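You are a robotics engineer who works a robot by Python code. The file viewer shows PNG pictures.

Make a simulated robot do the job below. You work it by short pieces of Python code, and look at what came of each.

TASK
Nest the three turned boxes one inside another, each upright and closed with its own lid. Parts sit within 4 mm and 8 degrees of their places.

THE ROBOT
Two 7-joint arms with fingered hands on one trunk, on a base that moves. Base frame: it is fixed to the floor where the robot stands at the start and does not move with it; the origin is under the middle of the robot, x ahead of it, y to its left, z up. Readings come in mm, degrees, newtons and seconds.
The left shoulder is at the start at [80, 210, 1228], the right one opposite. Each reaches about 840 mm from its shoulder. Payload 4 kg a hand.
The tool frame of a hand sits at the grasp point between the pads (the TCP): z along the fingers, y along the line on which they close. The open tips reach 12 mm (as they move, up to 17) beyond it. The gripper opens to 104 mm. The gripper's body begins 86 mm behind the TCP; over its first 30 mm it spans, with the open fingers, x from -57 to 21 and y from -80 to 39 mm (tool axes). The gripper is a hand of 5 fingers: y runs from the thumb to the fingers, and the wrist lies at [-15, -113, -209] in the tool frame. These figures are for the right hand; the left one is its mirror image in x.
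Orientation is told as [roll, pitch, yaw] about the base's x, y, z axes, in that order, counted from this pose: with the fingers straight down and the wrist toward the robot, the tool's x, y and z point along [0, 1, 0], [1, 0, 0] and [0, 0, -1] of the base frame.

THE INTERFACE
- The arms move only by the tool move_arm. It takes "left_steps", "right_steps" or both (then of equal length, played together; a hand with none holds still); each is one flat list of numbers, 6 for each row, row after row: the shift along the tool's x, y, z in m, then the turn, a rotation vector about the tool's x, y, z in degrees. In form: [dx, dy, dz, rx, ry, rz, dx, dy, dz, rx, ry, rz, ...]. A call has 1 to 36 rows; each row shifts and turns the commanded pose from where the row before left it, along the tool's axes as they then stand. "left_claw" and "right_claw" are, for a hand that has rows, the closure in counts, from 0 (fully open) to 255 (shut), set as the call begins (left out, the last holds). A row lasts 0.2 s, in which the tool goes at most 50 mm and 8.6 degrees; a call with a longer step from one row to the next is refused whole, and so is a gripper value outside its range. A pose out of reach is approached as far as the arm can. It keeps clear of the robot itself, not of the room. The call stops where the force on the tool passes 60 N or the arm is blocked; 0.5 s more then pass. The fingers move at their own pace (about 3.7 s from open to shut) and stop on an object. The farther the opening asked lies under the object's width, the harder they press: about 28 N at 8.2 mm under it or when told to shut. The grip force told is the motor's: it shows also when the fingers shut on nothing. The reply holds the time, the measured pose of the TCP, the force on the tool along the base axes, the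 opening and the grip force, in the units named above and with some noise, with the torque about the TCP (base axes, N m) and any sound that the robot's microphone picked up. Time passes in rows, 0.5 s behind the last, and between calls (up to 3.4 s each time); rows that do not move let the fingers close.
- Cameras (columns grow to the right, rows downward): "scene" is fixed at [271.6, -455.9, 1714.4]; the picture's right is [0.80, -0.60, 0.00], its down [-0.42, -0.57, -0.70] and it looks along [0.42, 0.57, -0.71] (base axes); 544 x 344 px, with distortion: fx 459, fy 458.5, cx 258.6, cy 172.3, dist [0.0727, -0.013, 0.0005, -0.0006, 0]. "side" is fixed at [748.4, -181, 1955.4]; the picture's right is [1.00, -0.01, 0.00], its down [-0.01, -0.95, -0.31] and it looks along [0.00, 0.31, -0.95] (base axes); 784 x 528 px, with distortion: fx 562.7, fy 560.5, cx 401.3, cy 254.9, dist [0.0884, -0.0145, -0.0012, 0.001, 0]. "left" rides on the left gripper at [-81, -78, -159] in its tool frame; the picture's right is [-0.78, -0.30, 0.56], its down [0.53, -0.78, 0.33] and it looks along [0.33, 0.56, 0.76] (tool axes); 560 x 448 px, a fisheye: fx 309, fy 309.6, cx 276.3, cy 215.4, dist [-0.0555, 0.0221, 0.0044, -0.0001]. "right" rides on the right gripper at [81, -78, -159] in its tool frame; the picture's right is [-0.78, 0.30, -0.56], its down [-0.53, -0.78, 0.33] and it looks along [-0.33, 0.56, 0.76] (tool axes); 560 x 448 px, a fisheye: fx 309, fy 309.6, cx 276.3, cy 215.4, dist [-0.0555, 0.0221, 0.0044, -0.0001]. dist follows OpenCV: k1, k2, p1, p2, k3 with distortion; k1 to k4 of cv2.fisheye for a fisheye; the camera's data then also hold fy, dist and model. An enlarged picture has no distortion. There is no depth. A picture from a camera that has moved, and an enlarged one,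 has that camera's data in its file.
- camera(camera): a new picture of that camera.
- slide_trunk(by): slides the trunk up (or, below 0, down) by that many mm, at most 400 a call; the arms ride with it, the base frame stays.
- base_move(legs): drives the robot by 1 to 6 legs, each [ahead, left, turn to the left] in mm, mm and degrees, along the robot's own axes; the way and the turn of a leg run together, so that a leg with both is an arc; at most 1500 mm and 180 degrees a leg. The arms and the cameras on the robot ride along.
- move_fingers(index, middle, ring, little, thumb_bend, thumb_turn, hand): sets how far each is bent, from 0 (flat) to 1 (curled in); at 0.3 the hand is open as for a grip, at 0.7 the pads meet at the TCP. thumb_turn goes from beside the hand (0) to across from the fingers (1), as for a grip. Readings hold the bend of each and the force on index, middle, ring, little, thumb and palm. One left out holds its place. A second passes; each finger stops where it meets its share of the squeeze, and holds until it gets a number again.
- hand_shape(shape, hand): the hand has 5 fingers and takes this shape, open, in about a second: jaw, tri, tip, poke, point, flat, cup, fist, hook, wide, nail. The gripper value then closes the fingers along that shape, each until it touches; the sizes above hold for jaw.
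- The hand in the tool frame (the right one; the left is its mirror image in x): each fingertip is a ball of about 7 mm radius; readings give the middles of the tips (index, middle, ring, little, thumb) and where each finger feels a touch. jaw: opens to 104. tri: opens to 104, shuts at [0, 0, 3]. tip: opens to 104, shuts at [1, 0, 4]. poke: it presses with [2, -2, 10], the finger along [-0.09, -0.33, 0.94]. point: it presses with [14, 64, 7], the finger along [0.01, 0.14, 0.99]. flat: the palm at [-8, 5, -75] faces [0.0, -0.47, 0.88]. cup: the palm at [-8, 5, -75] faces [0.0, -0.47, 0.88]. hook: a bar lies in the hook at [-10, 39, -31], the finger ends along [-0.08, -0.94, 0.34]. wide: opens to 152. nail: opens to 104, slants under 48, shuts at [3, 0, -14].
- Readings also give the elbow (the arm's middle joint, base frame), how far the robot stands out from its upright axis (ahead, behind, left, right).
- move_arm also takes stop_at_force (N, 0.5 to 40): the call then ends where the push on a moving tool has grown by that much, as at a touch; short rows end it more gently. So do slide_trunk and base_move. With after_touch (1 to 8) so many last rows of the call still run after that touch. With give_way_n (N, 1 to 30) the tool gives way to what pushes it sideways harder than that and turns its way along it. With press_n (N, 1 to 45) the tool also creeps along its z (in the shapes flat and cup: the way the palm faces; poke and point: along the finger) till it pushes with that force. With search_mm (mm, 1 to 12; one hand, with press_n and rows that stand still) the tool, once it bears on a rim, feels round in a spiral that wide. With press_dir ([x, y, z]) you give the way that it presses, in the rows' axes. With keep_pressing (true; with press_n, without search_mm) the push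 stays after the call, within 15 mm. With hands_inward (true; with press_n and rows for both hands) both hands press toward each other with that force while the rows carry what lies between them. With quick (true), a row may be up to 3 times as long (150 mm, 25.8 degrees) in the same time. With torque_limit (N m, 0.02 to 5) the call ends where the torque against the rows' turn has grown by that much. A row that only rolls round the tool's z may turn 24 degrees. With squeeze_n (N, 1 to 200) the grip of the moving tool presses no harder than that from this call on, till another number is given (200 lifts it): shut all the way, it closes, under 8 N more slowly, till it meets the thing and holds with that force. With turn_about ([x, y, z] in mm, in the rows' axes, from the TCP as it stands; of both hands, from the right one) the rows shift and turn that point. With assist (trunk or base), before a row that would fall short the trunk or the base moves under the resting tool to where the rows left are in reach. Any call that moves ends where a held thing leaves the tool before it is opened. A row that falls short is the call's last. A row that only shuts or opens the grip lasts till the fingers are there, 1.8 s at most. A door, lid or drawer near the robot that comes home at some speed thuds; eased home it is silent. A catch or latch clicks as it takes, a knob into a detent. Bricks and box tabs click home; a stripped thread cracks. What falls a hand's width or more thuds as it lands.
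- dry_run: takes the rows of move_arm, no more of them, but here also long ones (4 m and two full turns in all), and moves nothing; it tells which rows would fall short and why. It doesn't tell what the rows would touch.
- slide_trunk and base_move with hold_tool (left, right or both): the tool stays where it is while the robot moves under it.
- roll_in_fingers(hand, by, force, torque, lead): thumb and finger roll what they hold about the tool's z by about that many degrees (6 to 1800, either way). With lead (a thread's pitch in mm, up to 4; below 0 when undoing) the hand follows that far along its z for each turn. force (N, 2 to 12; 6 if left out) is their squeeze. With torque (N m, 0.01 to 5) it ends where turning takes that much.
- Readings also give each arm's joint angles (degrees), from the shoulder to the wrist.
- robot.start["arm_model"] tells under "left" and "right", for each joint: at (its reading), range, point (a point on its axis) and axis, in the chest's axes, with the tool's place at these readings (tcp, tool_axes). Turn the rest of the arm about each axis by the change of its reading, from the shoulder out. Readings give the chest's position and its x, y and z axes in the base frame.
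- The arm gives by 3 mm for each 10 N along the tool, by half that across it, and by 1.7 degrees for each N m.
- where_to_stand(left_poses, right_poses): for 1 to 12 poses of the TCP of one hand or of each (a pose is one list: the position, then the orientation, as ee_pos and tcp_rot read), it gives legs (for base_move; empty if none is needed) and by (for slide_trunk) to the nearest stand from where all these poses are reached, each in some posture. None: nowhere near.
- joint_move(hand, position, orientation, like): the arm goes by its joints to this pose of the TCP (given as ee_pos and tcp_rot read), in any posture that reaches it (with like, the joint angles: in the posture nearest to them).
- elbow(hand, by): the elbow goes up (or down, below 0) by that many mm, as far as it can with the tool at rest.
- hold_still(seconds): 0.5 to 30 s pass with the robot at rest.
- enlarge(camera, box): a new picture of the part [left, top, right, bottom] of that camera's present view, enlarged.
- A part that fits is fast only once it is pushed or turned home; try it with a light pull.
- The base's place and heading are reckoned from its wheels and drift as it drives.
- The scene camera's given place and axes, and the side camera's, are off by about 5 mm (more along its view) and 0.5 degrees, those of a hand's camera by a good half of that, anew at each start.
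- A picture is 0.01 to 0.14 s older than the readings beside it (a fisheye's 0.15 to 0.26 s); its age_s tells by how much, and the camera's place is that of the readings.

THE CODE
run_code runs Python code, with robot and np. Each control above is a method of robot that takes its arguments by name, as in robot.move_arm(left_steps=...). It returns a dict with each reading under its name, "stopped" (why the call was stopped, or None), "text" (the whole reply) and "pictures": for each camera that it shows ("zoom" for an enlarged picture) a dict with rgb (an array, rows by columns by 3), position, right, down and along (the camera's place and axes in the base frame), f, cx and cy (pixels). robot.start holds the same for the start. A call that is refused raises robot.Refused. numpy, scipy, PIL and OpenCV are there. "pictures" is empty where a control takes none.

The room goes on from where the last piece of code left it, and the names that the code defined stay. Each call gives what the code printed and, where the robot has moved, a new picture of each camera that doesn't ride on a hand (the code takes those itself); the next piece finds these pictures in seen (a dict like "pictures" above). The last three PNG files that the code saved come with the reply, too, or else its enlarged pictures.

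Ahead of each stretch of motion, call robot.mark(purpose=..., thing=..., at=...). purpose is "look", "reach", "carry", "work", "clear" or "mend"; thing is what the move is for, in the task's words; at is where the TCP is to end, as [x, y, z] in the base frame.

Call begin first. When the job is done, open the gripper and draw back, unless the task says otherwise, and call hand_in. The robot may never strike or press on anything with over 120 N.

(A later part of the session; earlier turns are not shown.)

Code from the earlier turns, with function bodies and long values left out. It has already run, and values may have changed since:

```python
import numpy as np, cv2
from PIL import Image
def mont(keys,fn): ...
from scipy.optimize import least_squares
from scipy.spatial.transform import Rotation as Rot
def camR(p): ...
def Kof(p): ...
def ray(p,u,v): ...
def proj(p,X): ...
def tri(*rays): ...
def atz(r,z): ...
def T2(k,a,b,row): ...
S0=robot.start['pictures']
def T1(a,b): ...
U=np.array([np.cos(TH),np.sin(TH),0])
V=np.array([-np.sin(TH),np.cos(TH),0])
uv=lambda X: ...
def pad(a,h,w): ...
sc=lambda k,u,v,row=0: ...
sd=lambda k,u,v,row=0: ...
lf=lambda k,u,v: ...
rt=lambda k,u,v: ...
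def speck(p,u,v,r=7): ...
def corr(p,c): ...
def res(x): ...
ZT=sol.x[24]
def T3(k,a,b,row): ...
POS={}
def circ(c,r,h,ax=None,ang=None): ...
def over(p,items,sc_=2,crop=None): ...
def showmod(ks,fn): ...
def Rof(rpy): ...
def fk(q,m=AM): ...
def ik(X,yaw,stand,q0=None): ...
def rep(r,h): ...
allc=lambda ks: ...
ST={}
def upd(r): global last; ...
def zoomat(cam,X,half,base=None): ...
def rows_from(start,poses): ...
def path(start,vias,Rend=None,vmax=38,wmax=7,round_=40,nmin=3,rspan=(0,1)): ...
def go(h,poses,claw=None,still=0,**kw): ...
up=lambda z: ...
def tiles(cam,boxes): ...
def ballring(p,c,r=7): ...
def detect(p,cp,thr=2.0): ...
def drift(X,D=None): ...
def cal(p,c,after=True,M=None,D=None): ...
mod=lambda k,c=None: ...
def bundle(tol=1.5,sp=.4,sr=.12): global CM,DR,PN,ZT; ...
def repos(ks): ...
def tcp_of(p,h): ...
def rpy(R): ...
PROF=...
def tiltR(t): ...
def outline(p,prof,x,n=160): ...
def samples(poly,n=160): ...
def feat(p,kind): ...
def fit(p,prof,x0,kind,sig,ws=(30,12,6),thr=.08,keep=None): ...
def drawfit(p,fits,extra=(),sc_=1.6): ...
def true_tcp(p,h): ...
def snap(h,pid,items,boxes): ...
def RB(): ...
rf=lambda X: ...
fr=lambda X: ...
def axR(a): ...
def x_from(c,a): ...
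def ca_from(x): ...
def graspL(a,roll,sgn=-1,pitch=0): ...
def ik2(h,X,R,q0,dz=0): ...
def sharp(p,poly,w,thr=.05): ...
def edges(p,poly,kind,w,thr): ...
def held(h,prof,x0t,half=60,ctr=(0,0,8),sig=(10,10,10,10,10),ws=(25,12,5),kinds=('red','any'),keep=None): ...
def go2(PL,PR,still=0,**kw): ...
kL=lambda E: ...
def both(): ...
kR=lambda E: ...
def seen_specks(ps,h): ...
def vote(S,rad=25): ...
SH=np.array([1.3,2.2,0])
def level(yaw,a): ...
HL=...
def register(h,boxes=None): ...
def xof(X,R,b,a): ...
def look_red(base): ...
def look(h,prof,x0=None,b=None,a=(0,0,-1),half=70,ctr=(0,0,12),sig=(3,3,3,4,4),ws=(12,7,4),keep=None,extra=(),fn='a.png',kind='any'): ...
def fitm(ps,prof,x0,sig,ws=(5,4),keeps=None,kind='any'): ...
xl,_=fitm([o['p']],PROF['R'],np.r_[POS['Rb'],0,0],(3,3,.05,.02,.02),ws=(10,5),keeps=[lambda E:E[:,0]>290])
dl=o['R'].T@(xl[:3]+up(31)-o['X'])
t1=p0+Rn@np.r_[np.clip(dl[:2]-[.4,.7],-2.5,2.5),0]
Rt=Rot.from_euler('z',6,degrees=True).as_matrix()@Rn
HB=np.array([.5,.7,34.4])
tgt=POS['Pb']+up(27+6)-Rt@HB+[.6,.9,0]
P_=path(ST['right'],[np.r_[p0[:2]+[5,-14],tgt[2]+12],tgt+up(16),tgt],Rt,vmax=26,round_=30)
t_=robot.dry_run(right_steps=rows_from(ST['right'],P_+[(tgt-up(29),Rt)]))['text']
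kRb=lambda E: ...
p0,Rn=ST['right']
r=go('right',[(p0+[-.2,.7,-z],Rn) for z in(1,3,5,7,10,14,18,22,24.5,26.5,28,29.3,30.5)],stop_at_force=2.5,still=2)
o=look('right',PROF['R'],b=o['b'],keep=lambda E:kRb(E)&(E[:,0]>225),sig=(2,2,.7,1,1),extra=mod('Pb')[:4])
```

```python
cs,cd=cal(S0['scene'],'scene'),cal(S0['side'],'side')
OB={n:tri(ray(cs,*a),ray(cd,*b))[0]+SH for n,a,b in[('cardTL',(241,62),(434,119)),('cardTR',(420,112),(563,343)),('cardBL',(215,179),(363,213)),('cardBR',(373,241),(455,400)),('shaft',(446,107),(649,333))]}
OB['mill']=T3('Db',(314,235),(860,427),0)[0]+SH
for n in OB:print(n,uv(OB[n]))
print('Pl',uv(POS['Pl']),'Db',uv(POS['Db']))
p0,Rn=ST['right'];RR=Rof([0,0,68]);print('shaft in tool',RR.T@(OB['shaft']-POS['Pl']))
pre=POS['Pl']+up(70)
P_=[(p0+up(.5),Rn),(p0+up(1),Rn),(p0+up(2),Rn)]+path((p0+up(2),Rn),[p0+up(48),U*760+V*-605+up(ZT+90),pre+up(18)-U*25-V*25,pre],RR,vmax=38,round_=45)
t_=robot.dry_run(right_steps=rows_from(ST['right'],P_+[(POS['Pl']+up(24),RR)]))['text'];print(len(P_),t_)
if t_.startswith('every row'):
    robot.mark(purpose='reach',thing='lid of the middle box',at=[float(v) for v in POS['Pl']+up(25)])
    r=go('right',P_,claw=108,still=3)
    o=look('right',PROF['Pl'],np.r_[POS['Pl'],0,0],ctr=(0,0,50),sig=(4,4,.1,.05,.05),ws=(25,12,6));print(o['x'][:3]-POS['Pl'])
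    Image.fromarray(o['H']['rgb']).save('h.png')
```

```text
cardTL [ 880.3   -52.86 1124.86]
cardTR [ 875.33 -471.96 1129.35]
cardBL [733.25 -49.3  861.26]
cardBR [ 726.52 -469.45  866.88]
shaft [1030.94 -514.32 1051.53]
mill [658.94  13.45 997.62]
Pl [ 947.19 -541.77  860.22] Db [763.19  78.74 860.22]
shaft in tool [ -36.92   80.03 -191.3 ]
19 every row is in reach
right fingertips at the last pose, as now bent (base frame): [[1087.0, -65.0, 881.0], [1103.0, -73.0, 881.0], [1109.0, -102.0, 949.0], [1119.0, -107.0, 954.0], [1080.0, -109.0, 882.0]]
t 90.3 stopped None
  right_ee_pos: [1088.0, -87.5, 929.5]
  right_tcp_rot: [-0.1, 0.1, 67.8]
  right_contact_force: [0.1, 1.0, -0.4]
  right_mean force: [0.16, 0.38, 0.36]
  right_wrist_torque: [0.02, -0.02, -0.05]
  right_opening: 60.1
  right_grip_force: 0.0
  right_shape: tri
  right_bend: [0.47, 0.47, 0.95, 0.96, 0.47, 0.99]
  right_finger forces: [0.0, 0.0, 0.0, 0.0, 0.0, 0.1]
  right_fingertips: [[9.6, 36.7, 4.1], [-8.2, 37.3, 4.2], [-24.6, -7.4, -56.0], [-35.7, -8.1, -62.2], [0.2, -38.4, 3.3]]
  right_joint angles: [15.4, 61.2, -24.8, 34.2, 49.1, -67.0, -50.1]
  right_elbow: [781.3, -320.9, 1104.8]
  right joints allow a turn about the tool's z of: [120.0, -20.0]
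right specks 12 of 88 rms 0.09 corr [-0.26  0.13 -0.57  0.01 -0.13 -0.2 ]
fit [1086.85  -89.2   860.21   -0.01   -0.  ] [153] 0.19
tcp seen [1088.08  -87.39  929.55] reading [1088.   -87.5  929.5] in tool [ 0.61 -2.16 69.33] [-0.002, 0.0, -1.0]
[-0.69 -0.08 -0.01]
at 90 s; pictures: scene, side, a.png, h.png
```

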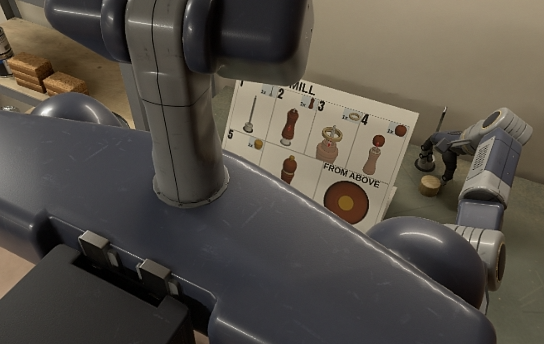

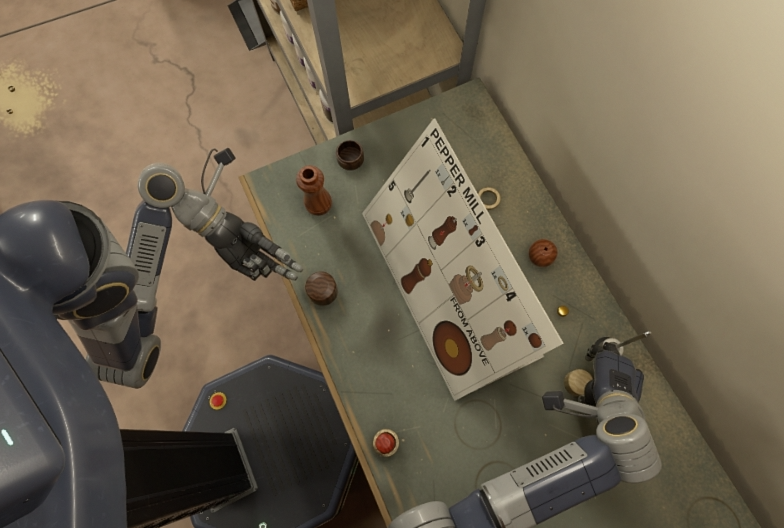

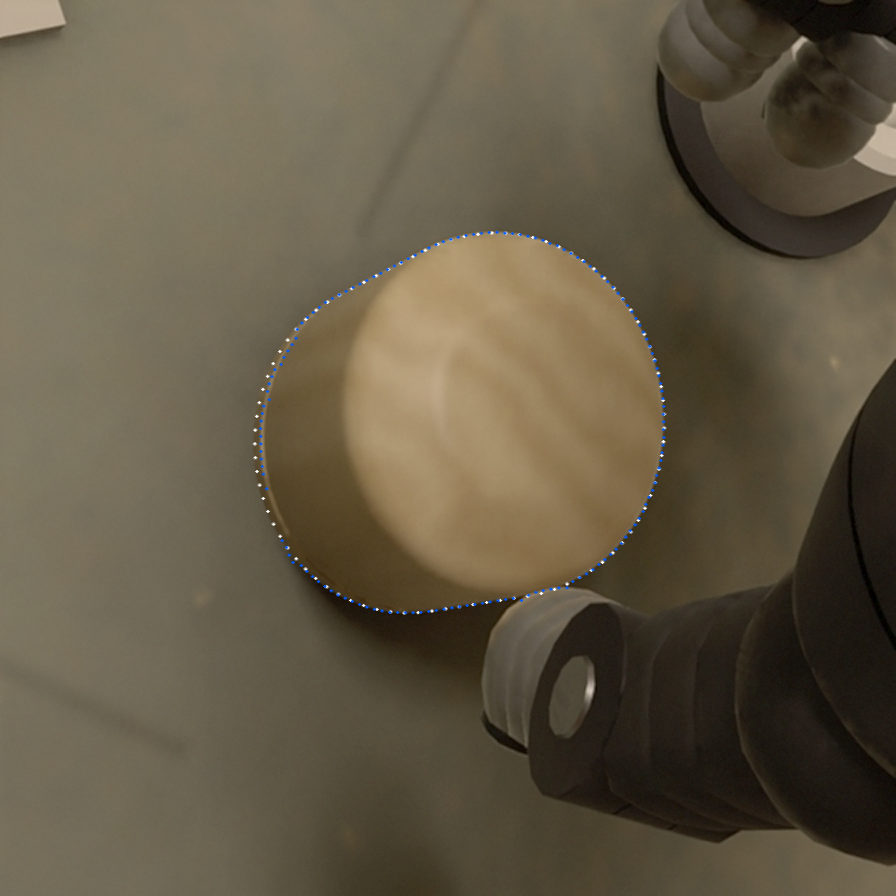

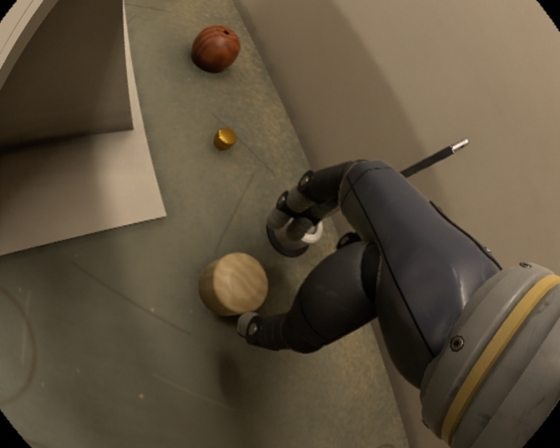

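```python
def side(X,half=45):
    cs_=cal(S0['side'],'side');u,v=proj(cs_,X-SH)[0];q=cal(robot.enlarge(camera='side',box=[int(u-half),int(v-half*2/3),int(u+half),int(v+half*2/3)])['pictures']['zoom'],'side');q['position']=q['position']+SH;return q
sp=side(POS['Pb']+up(25));PROF['Pb']=[(21.9,0),(23.1,1.3),(23.1,21)]
xp,Ep=fitm([sp],PROF['Pb'],np.r_[POS['Pb'],0,0],(3,3,.05,.02,.02),ws=(8,4));xr,Er=fitm([sp],PROF['R'],np.r_[POS['Pb']+up(3.6),0,0],(3,3,.05,.02,.02),ws=(6,4),kind='red')
print('pale base moved',xp[:3]-POS['Pb'],'red in pale',xr[:3]-xp[:3]);Image.fromarray(drawfit(sp,[(PROF['Pb'],xp,Ep[0]),(PROF['R'],xr,Er[0])])).save('b.png')
p0,Rn=ST['right'];tgt=p0+Rn@(o['b']-[.3,.3,24.8])
r=go('right',path(ST['right'],[tgt+up(28),tgt],None,vmax=14,round_=12),still=2)
o=look('right',PROF['Pl'],o['x'],sig=(4,4,.1,.05,.05),ws=(20,10,5))
p0,Rn=ST['right'];t1=p0+Rn@np.r_[np.clip(o['b'][:2]-[.3,.3],-2.5,2.5),0]
if np.abs(o['b'][:2]).max()<4 and r['stopped'] is None:
    r=go('right',[(t1,Rn)],claw=162,squeeze_n=5,still=7)
    kP=lambda E:~((E[:,1]>350)&(E[:,0]>205)&(E[:,0]<330))
    o=look('right',PROF['Pl'],o['x'],sig=(4,4,.1,.05,.05),ws=(20,10,5),keep=kP)
```

```text
fit [ 727.67 -189.24  860.22    0.     -0.  ] [160] 0.01
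fit [ 726.33 -189.46  863.82    0.      0.  ] [122] 0.54
pale base moved [-0.04  0.36 -0.  ] red in pale [-1.34 -0.23  3.6 ]
t 91.9 stopped None
  right_ee_pos: [1087.2, -89.0, 886.1]
  right_tcp_rot: [-0.1, 0.1, 67.8]
  right_contact_force: [-0.3, 0.5, -1.4]
  right_mean force: [0.0, 0.21, -0.19]
  right_wrist_torque: [0.02, 0.0, -0.02]
  right_opening: 60.1
  right_grip_force: 0.1
  right_shape: tri
  right_bend: [0.47, 0.47, 0.95, 0.96, 0.47, 0.99]
  right_finger forces: [0.1, 0.0, 0.0, 0.0, 0.0, 0.1]
  right_fingertips: [[9.6, 36.7, 4.1], [-8.2, 37.3, 4.2], [-24.6, -7.4, -56.0], [-35.7, -8.1, -62.2], [0.2, -38.4, 3.3]]
  right_joint angles: [14.3, 59.3, -23.8, 28.6, 49.9, -61.7, -55.0]
  right_elbow: [778.8, -316.9, 1095.7]
  right joints allow a turn about the tool's z of: [110.0, -10.0]
right specks 10 of 74 rms 0.21 corr [ 0.2   0.64 -1.23  0.13  0.07 -0.11]
fit [1087.06  -89.28  860.27   -0.01   -0.01] [152] 0.66
tcp seen [1086.36  -89.82  886.05] reading [1087.2  -89.   886.1] in tool [-0.39  0.68 25.78] [-0.002, 0.003, -1.0]
t 94.3 stopped None
  right_ee_pos: [1088.1, -89.7, 885.7]
  right_tcp_rot: [-0.1, 0.1, 67.8]
  right_contact_force: [-0.4, 0.3, -0.1]
  right_mean force: [0.17, 0.26, -0.1]
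  right_wrist_torque: [0.0, 0.01, -0.01]
  right_opening: 40.5
  right_grip_force: 5.1
  right_shape: tri
  right_bend: [0.54, 0.55, 1.0, 1.0, 0.55, 1.0]
  right_finger forces: [2.7, 1.9, 0.0, 0.0, 4.5, 0.1]
  right_fingertips: [[9.0, 27.8, 3.6], [-8.4, 27.0, 2.6], [-24.8, -5.1, -64.1], [-37.2, -6.1, -69.4], [0.3, -28.3, 2.6]]
  right_touch: [[8.1, 23.1, 4.3], [-5.8, 21.8, 2.8], -, -, [1.2, -22.9, 2.5]]
  right_joint angles: [14.1, 59.7, -23.7, 27.8, 50.1, -61.5, -55.3]
  right_elbow: [781.4, -315.2, 1099.3]
  right joints allow a turn about the tool's z of: [110.0, -10.0]
right specks 13 of 83 rms 0.14 corr [ 0.42  1.1  -0.68  0.    0.12 -0.03]
fit [1087.56  -87.87  860.27   -0.02   -0.01] [131] 0.47
tcp seen [1088.21  -89.57  885.79] reading [1088.1  -89.7  885.7] in tool [ 1.32  1.28 25.52] [-0.003, 0.002, -1.0]
at 94 s; pictures: scene, side, b.png, a.png
```

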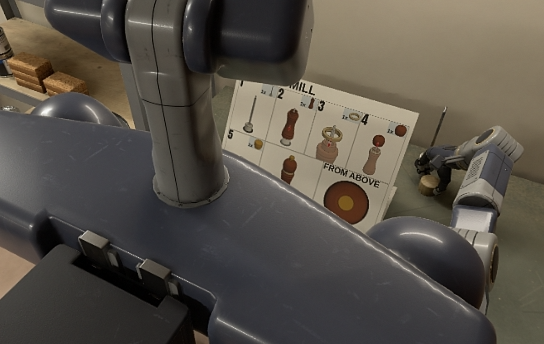

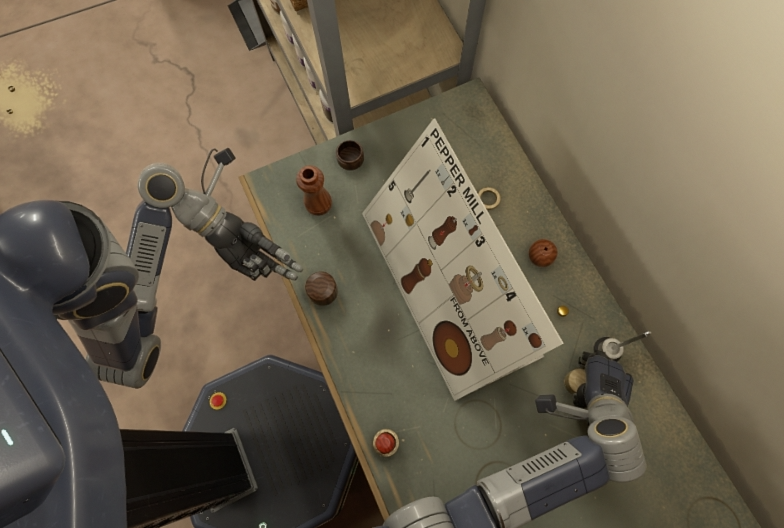

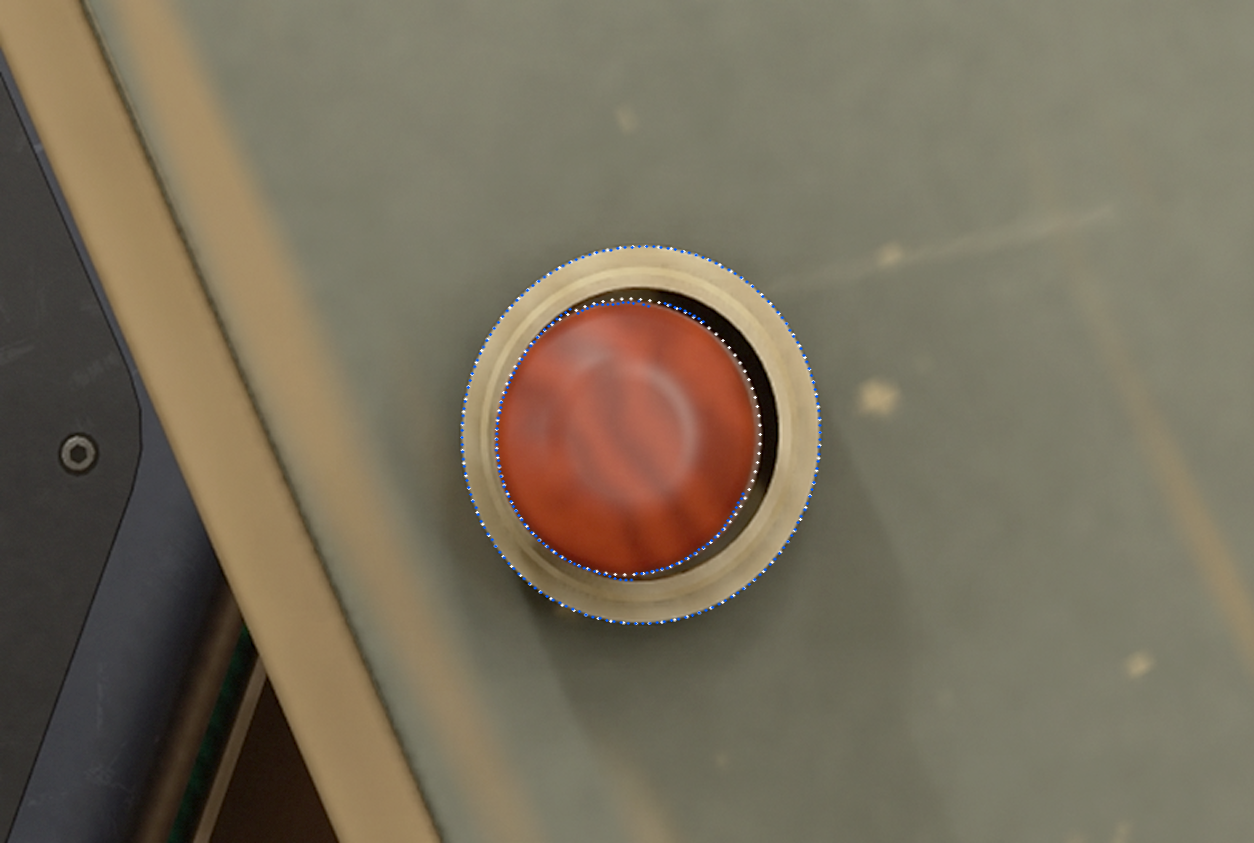

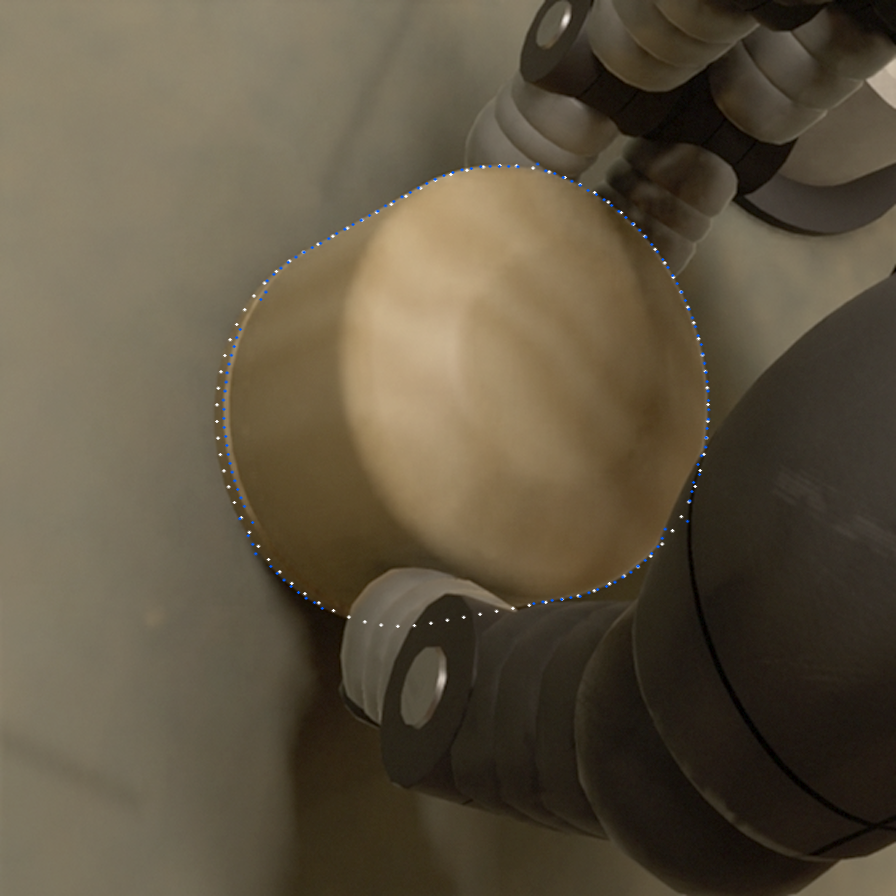

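```python
POS['Pb']=xp[:3].copy();HB=o['b'].copy()
p0,Rn=ST['right'];Rt=Rof([0,0,64]);tgt=POS['Pb']+up(52)-Rt@HB
P_=path(ST['right'],[p0+up(30),U*800+V*-590+up(ZT+80),tgt+up(10),tgt],Rt,vmax=30,round_=40,rspan=(.6,1))
t_=robot.dry_run(right_steps=rows_from(ST['right'],P_+[(tgt-up(34),Rt)]))['text'];print(len(P_),t_)
if t_.startswith('every row'):
    robot.mark(purpose='carry',thing='lid of the middle box',at=[float(v) for v in tgt-up(30)])
    r=go('right',P_,still=3)
    o=look('right',PROF['Pl'],b=HB,keep=kP,sig=(2,2,.5,2,2),ws=(8,4,3),extra=mod('Pb')[1:4]);print('off',o['x'][:3]-POS['Pb'])
```

```text
19 every row is in reach
right fingertips at the last pose, as now bent (base frame): [[732.0, -163.0, 900.0], [747.0, -172.0, 901.0], [749.0, -208.0, 967.0], [759.0, -214.0, 972.0], [716.0, -218.0, 900.0]]
t 98.8 stopped None
  right_ee_pos: [727.6, -192.4, 938.0]
  right_tcp_rot: [0.1, -0.3, 64.3]
  right_contact_force: [-0.2, 0.5, -0.9]
  right_mean force: [-0.03, 0.2, -0.76]
  right_wrist_torque: [-0.01, 0.02, 0.02]
  right_opening: 40.6
  right_grip_force: 5.5
  right_shape: tri
  right_bend: [0.54, 0.55, 1.0, 1.0, 0.55, 1.0]
  right_finger forces: [2.9, 1.5, 0.1, 0.0, 4.3, 0.0]
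  right_fingertips: [[9.0, 27.8, 3.6], [-8.2, 26.9, 4.2], [-24.8, -5.1, -64.1], [-37.2, -6.1, -69.4], [0.4, -27.7, 3.5]]
  right_touch: [[8.6, 22.4, 3.9], [-5.6, 21.2, 4.0], -, -, [1.4, -22.0, 3.8]]
  right_joint angles: [43.3, -14.4, -31.7, 132.3, 21.8, -95.9, -46.7]
  right_elbow: [441.5, -334.9, 979.7]
  right joints allow a turn about the tool's z of: [10.0, -40.0]
right specks 31 of 53 rms 0.17 corr [ 0.41  0.66  0.34  0.08  0.12 -0.07]
fit [ 726.65 -192.08  912.06   -0.13   -0.07] [133] 0.44
tcp seen [ 727.66 -193.79  937.42] reading [ 727.6 -192.4  938. ] in tool [ 1.71  0.94 25.36] [0.0, 0.008, -1.0]
off [-1.02 -2.84 51.84]
at 99 s; pictures: scene, side, a.png
```

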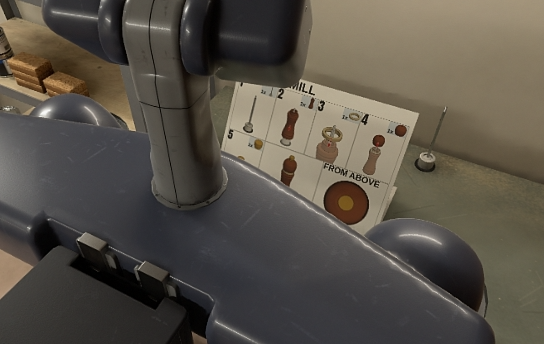

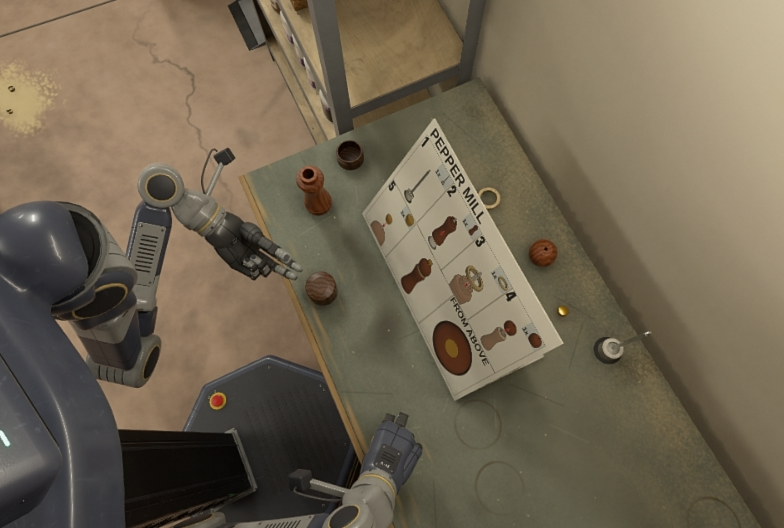

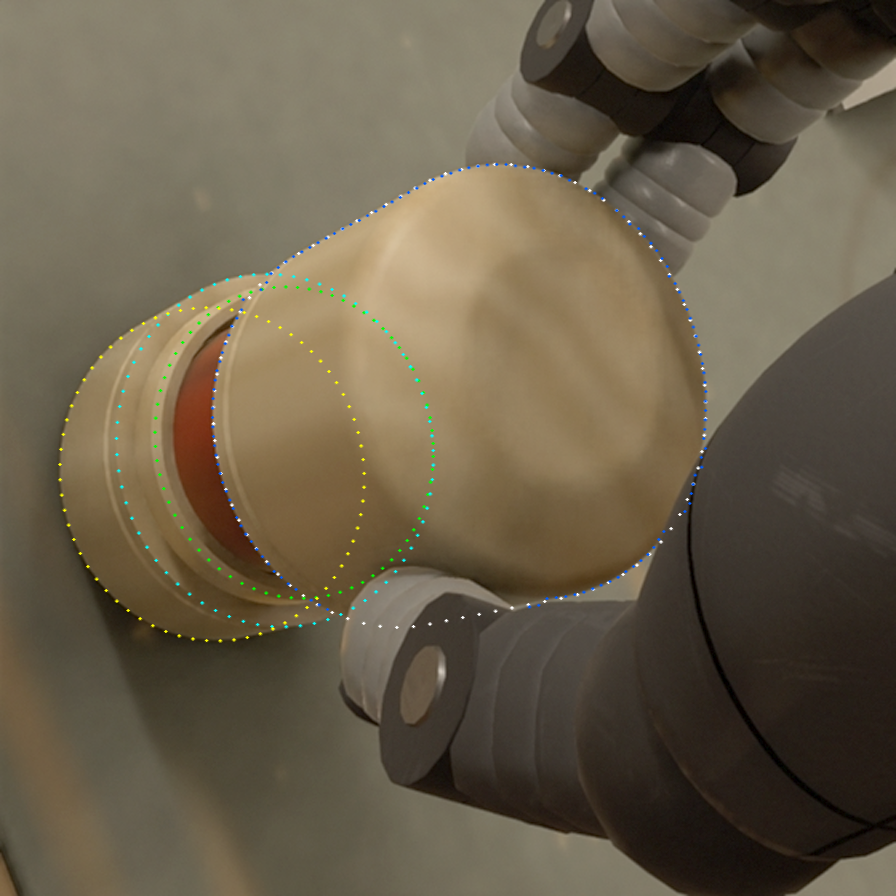

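```python
p0,Rn=ST['right'];off=o['x'][:3]-POS['Pb'];tgt=p0-off+up(29.5)
r=go('right',path(ST['right'],[tgt+up(18.5),tgt],None,vmax=7,round_=3),still=3,stop_at_force=3)
o=look('right',PROF['Pl'],b=o['b'],a=o['a'],keep=kP,sig=(1,1,.3,1,1),ws=(4,3),extra=mod('Pb')[1:4]);print('off',o['x'][:3]-POS['Pb'])
```

```text
t 100.7 stopped None
  right_ee_pos: [729.0, -188.9, 914.9]
  right_tcp_rot: [0.1, -0.3, 64.3]
  right_contact_force: [0.0, 0.1, -0.2]
  right_mean force: [0.14, -0.13, 0.12]
  right_wrist_torque: [-0.01, 0.01, -0.03]
  right_opening: 40.6
  right_grip_force: 5.0
  right_shape: tri
  right_bend: [0.54, 0.55, 1.0, 1.0, 0.55, 1.0]
  right_finger forces: [2.9, 1.5, 0.1, 0.0, 4.3, 0.0]
  right_fingertips: [[9.0, 27.8, 3.6], [-8.2, 26.9, 4.2], [-24.8, -5.1, -64.1], [-37.2, -6.1, -69.4], [0.4, -27.7, 3.5]]
  right_touch: [[7.5, 22.8, 4.2], [-5.9, 21.6, 3.9], -, -, [1.0, -21.3, 2.8]]
  right_joint angles: [42.6, -17.7, -30.3, 129.1, 21.0, -90.8, -50.4]
  right_elbow: [425.7, -329.7, 987.3]
  right joints allow a turn about the tool's z of: [10.0, -50.0]
right specks 32 of 60 rms 0.2 corr [-1.67  0.98  0.4   0.07  0.09 -0.13]
fit [ 727.43 -188.36  889.52    0.17    0.37] [117] 0.45
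tcp seen [ 728.69 -190.32  914.9 ] reading [ 729.  -188.9  914.9] in tool [ 2.03  1.05 25.39] [-0.009, 0.007, -1.0]
off [-0.24  0.88 29.29]
at 101 s; pictures: scene, side, a.png
```

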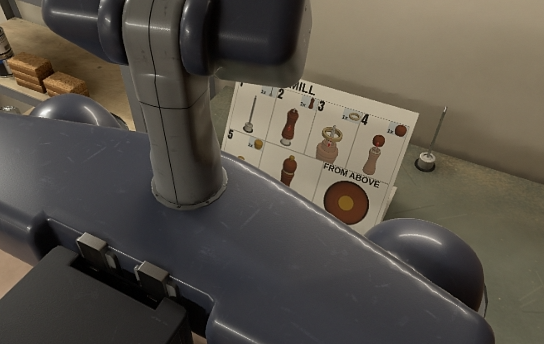

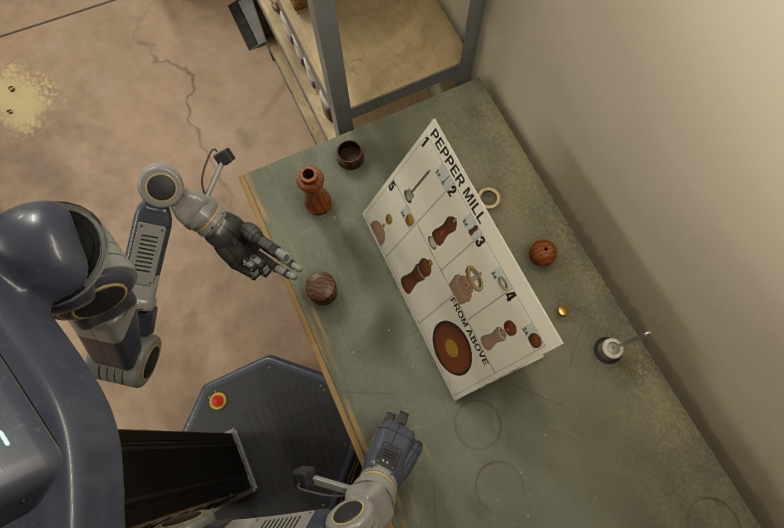

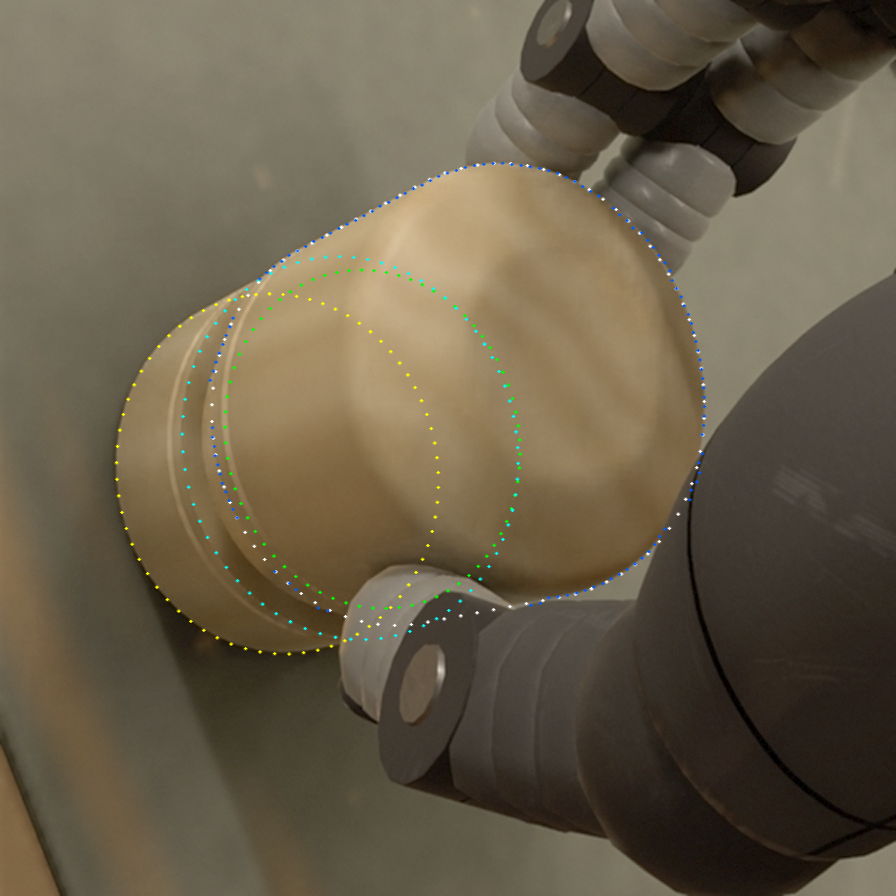

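```python
p0,Rn=ST['right']
robot.mark(purpose='work',thing='lid of the middle box',at=[float(v) for v in p0+[0,-.6,-10]])
r=go('right',[(p0+[.2,-.6,-1.1*i],Rn) for i in range(1,10)],stop_at_force=3,still=2)
o=look('right',PROF['Pl'],b=o['b']-[0,0,.7],a=o['a'],keep=kP,sig=(1.5,1.5,.7,1.5,1.5),ws=(8,4,3),extra=mod('Pb')[2:4]);print('off',o['x'][:3]-POS['Pb'])
```

```text
t 103.2 stopped stopped in row 10 (right hand): the force on the tool changed by as much as was asked; the commanded pose now lies on the row's line, as far along as the tool got
  right_ee_pos: [729.8, -189.9, 907.4]
  right_tcp_rot: [0.1, -0.3, 64.3]
  right_contact_force: [-0.1, -0.1, -1.4]
  right_wrist_torque: [0.0, 0.01, 0.01]
  right_opening: 40.5
  right_grip_force: 5.0
  right_shape: tri
  right_bend: [0.54, 0.55, 1.0, 1.0, 0.55, 1.0]
  right_finger forces: [3.1, 1.5, 0.0, 0.1, 4.3, 0.1]
  right_fingertips: [[9.0, 27.8, 3.6], [-8.2, 26.9, 4.2], [-24.8, -5.1, -64.1], [-37.2, -6.1, -69.4], [0.4, -27.7, 3.5]]
  right_touch: [[7.7, 23.1, 3.5], [-6.3, 22.2, 4.2], -, -, [1.4, -21.6, 2.5]]
  right_joint angles: [42.4, -18.7, -29.3, 128.1, 21.1, -89.3, -52.0]
  right_elbow: [421.3, -325.4, 989.5]
  right joints allow a turn about the tool's z of: [0.0, -50.0]
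  stopped in row 10 (right hand): the force on the tool changed by as much as was asked; the commanded pose now lies on the row's line, as far along as the tool got
right specks 29 of 48 rms 0.25 corr [ 0.61  0.62  0.05 -0.03 -0.05 -0.08]
fit [ 727.63 -189.69  882.64   -0.6     0.49] [134] 0.54
tcp seen [ 729.03 -191.37  907.3 ] reading [ 729.8 -189.9  907.4] in tool [ 2.01  0.77 24.67] [-0.004, 0.019, -1.0]
off [-0.04 -0.45 22.42]
at 103 s; pictures: scene, side, a.png
```

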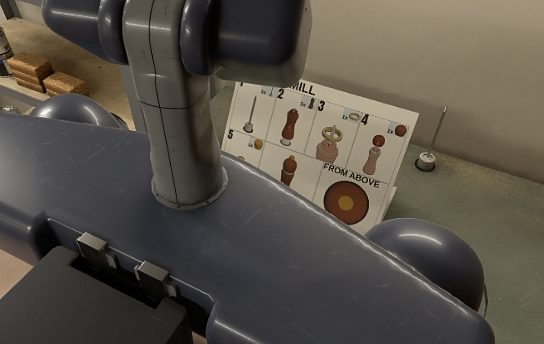

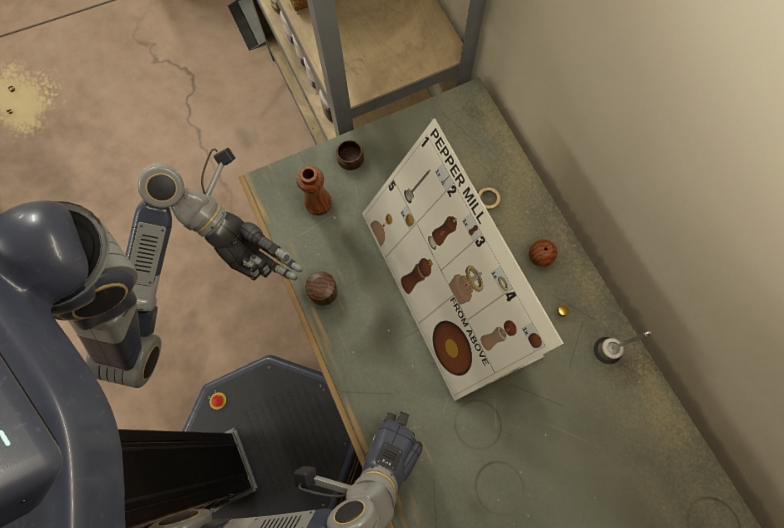

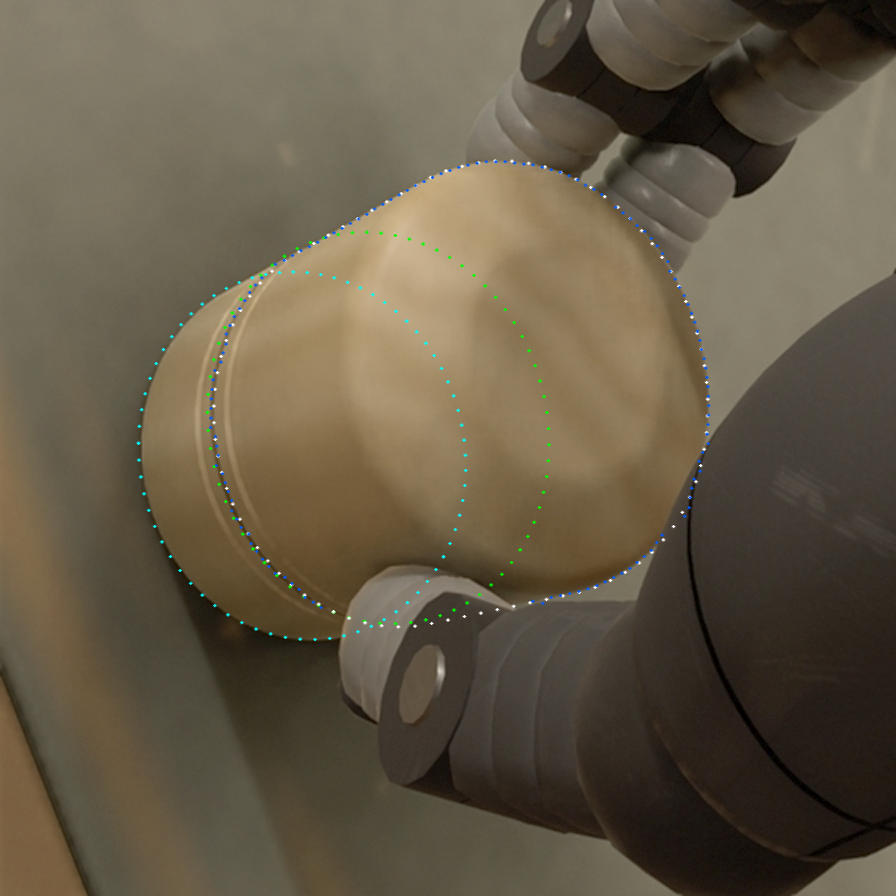

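```python
p0,Rn=ST['right']
r=go('right',[(p0+up(-1.2*i),Rn) for i in range(1,8)],claw=166,squeeze_n=9,stop_at_force=16,still=2)
o=look('right',PROF['Pl'],np.r_[POS['Pb']+up(21.7),0,0],keep=kP,sig=(1.5,1.5,.7,1.5,1.5),ws=(8,4,3),extra=mod('Pb')[3:4]);print('off',o['x'][:3]-POS['Pb'])
d=o['H']['position']-POS['Pb'];d[2]=0;d/=np.linalg.norm(d)
a_=zoomat('right',POS['Pb']+d*23+up(21),35,cal(o['H'],'right'));b_=zoomat('left',POS['Pb']+up(25),24,cal(HL,'left'))
Image.fromarray(np.hstack([over(a_,[],1.4),over(b_,[],1.4)])).save('b.png')
```

```text
t 105.2 stopped None
  right_ee_pos: [729.5, -190.4, 902.4]
  right_tcp_rot: [-0.3, -0.5, 64.3]
  right_contact_force: [0.0, -0.6, 7.4]
  right_mean force: [0.36, -0.73, 7.06]
  right_wrist_torque: [-0.01, 0.0, 0.0]
  right_opening: 39.4
  right_grip_force: 8.6
  right_shape: tri
  right_bend: [0.54, 0.56, 1.0, 1.0, 0.55, 1.0]
  right_finger forces: [5.6, 3.6, 0.0, 0.1, 8.8, 0.0]
  right_fingertips: [[8.9, 27.5, 3.9], [-9.6, 26.0, 3.4], [-24.8, -4.8, -64.2], [-37.2, -5.9, -69.8], [0.0, -28.5, 3.4]]
  right_touch: [[8.0, 22.5, 3.3], [-7.1, 21.4, 3.6], -, -, [1.2, -22.0, 2.7]]
  right_joint angles: [42.3, -19.4, -28.7, 127.3, 21.3, -88.0, -53.1]
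  right_elbow: [418.4, -324.4, 989.8]
  right joints allow a turn about the tool's z of: [0.0, -50.0]
right specks 28 of 46 rms 0.16 corr [-0.17  1.4  -0.22  0.05  0.14  0.02]
fit [ 727.68 -189.31  881.96   -0.23    0.37] [120] 0.47
tcp seen [ 729.3  -191.25  902.06] reading [ 729.5 -190.4  902.4] in tool [ 2.4   0.85 20.1 ] [-0.009, 0.016, -1.0]
off [ 0.01 -0.07 21.74]
at 105 s; pictures: scene, side, a.png, b.png
```

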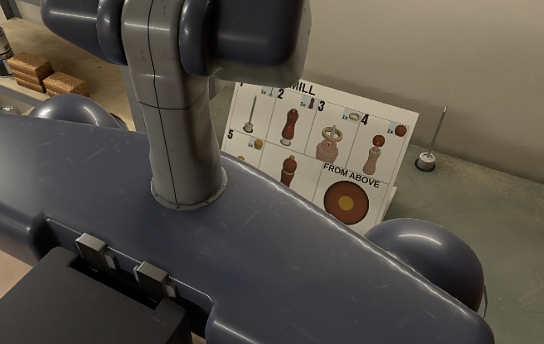

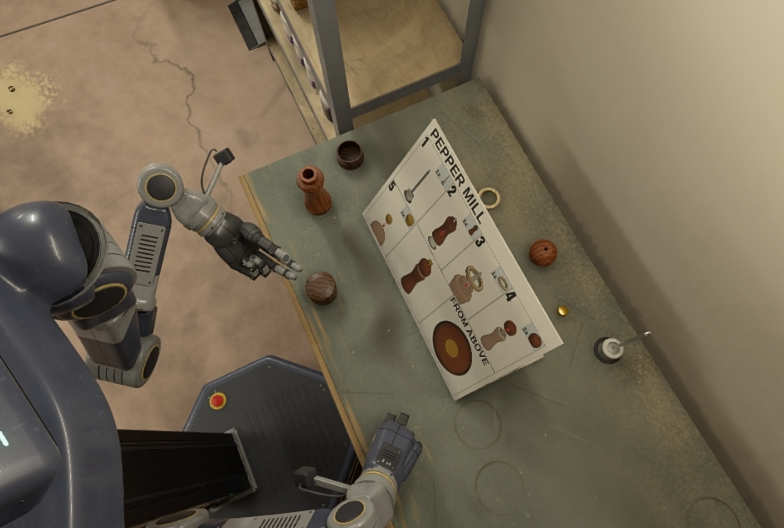

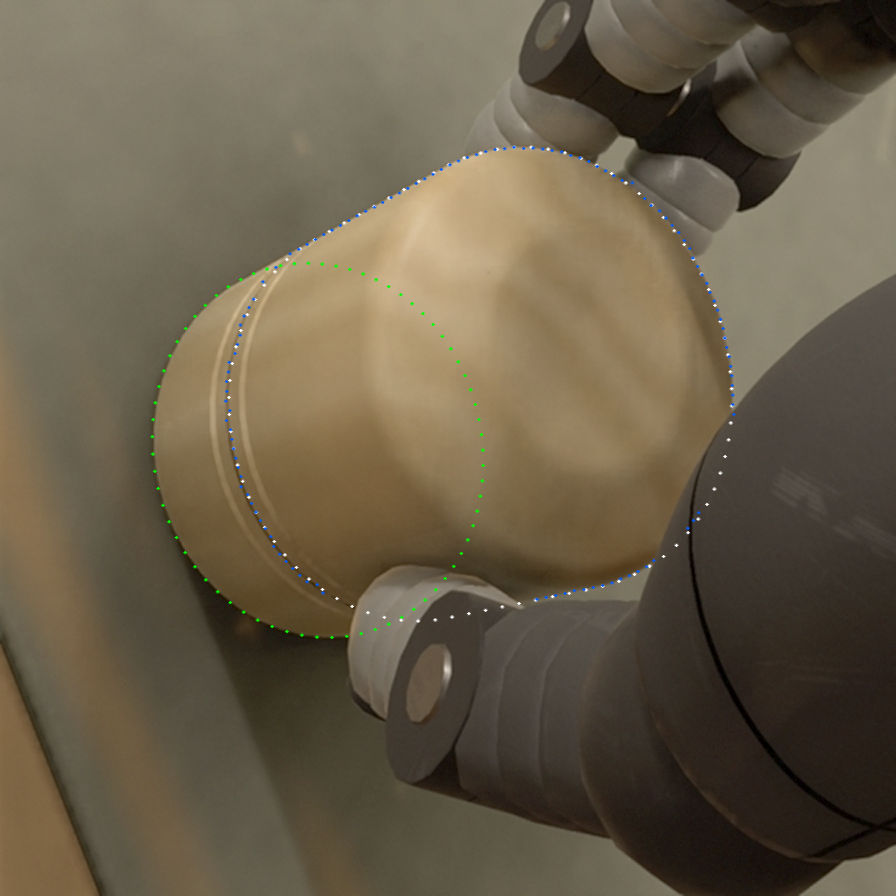

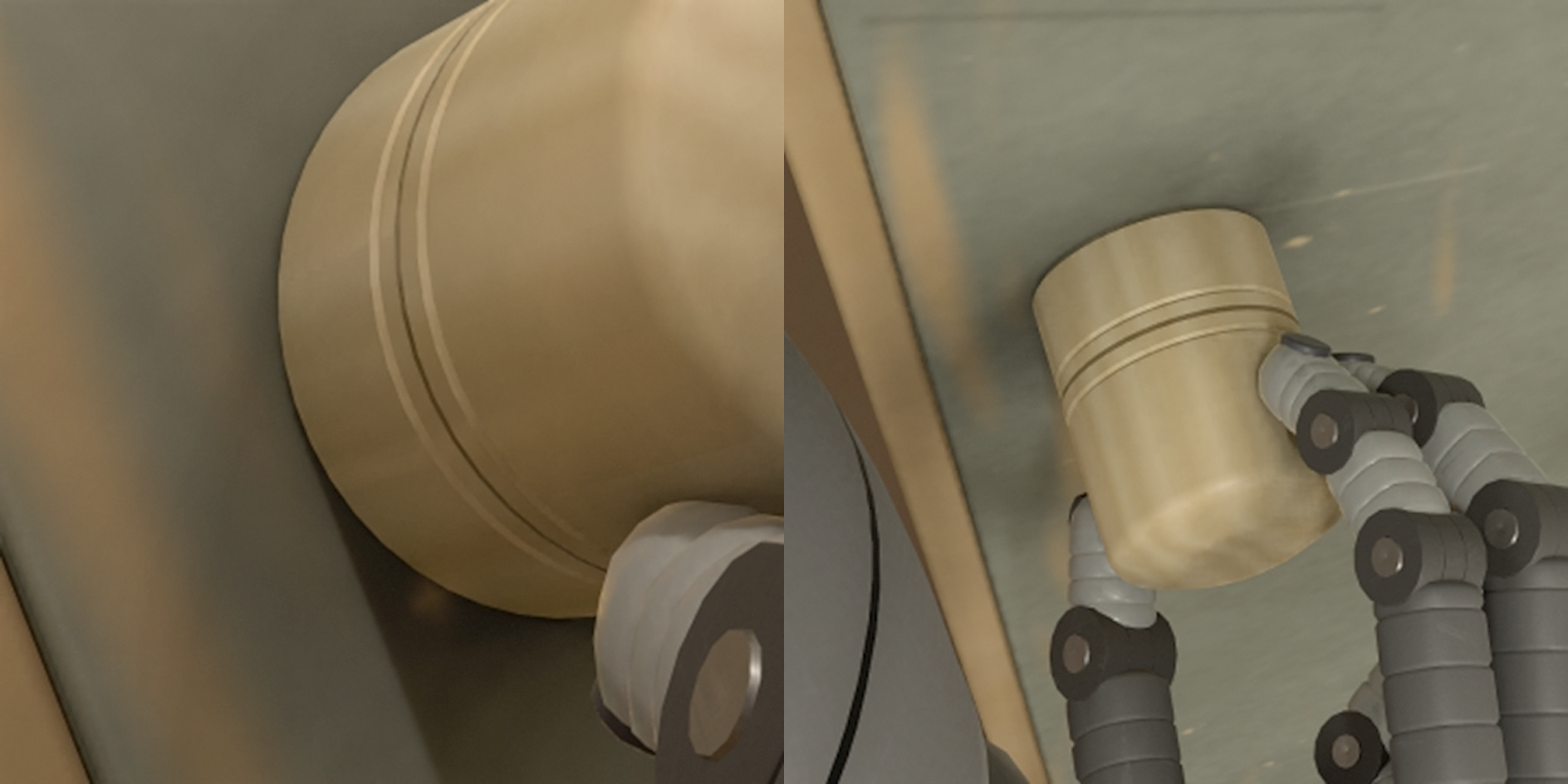

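```python
p0,Rn=ST['right'];RV=Rof([0,0,64]);top=np.r_[POS['Pb'][:2]+[.4,.8],ZT+74]
robot.mark(purpose='work',thing='lid of the middle box',at=[float(v) for v in top-up(8)])
r=go('right',[(p0+up(2.5),Rn),(p0+up(3),Rn),(p0+up(3.5),Rn)]+path((p0+up(3.5),Rn),[top+up(2.3)],RV,vmax=12),claw=127)
b_=zoomat('left',POS['Pb']+up(25),24,cal(HL,'left'));Image.fromarray(over(b_,[],1.4)).save('b.png')
```

```text
t 107.0 stopped None
  right_ee_pos: [727.9, -187.8, 932.1]
  right_tcp_rot: [0.0, 0.2, 64.3]
  right_contact_force: [1.1, -0.1, -0.3]
  right_wrist_torque: [0.02, 0.02, 0.0]
  right_opening: 51.7
  right_grip_force: 0.1
  right_shape: tri
  right_bend: [0.5, 0.5, 0.95, 0.96, 0.5, 1.0]
  right_finger forces: [0.0, 0.0, 0.1, 0.0, 0.1, 0.1]
  right_fingertips: [[8.5, 33.4, 4.0], [-8.8, 34.1, 4.1], [-24.7, -6.6, -55.6], [-37.3, -7.6, -62.1], [0.3, -33.9, 3.4]]
  right_joint angles: [41.4, -14.3, -31.7, 131.3, 20.7, -94.5, -45.6]
  right_elbow: [439.8, -338.8, 982.0]
  right joints allow a turn about the tool's z of: [10.0, -230.0]
  heard: snap
at 107 s; pictures: scene, side, b.png
```

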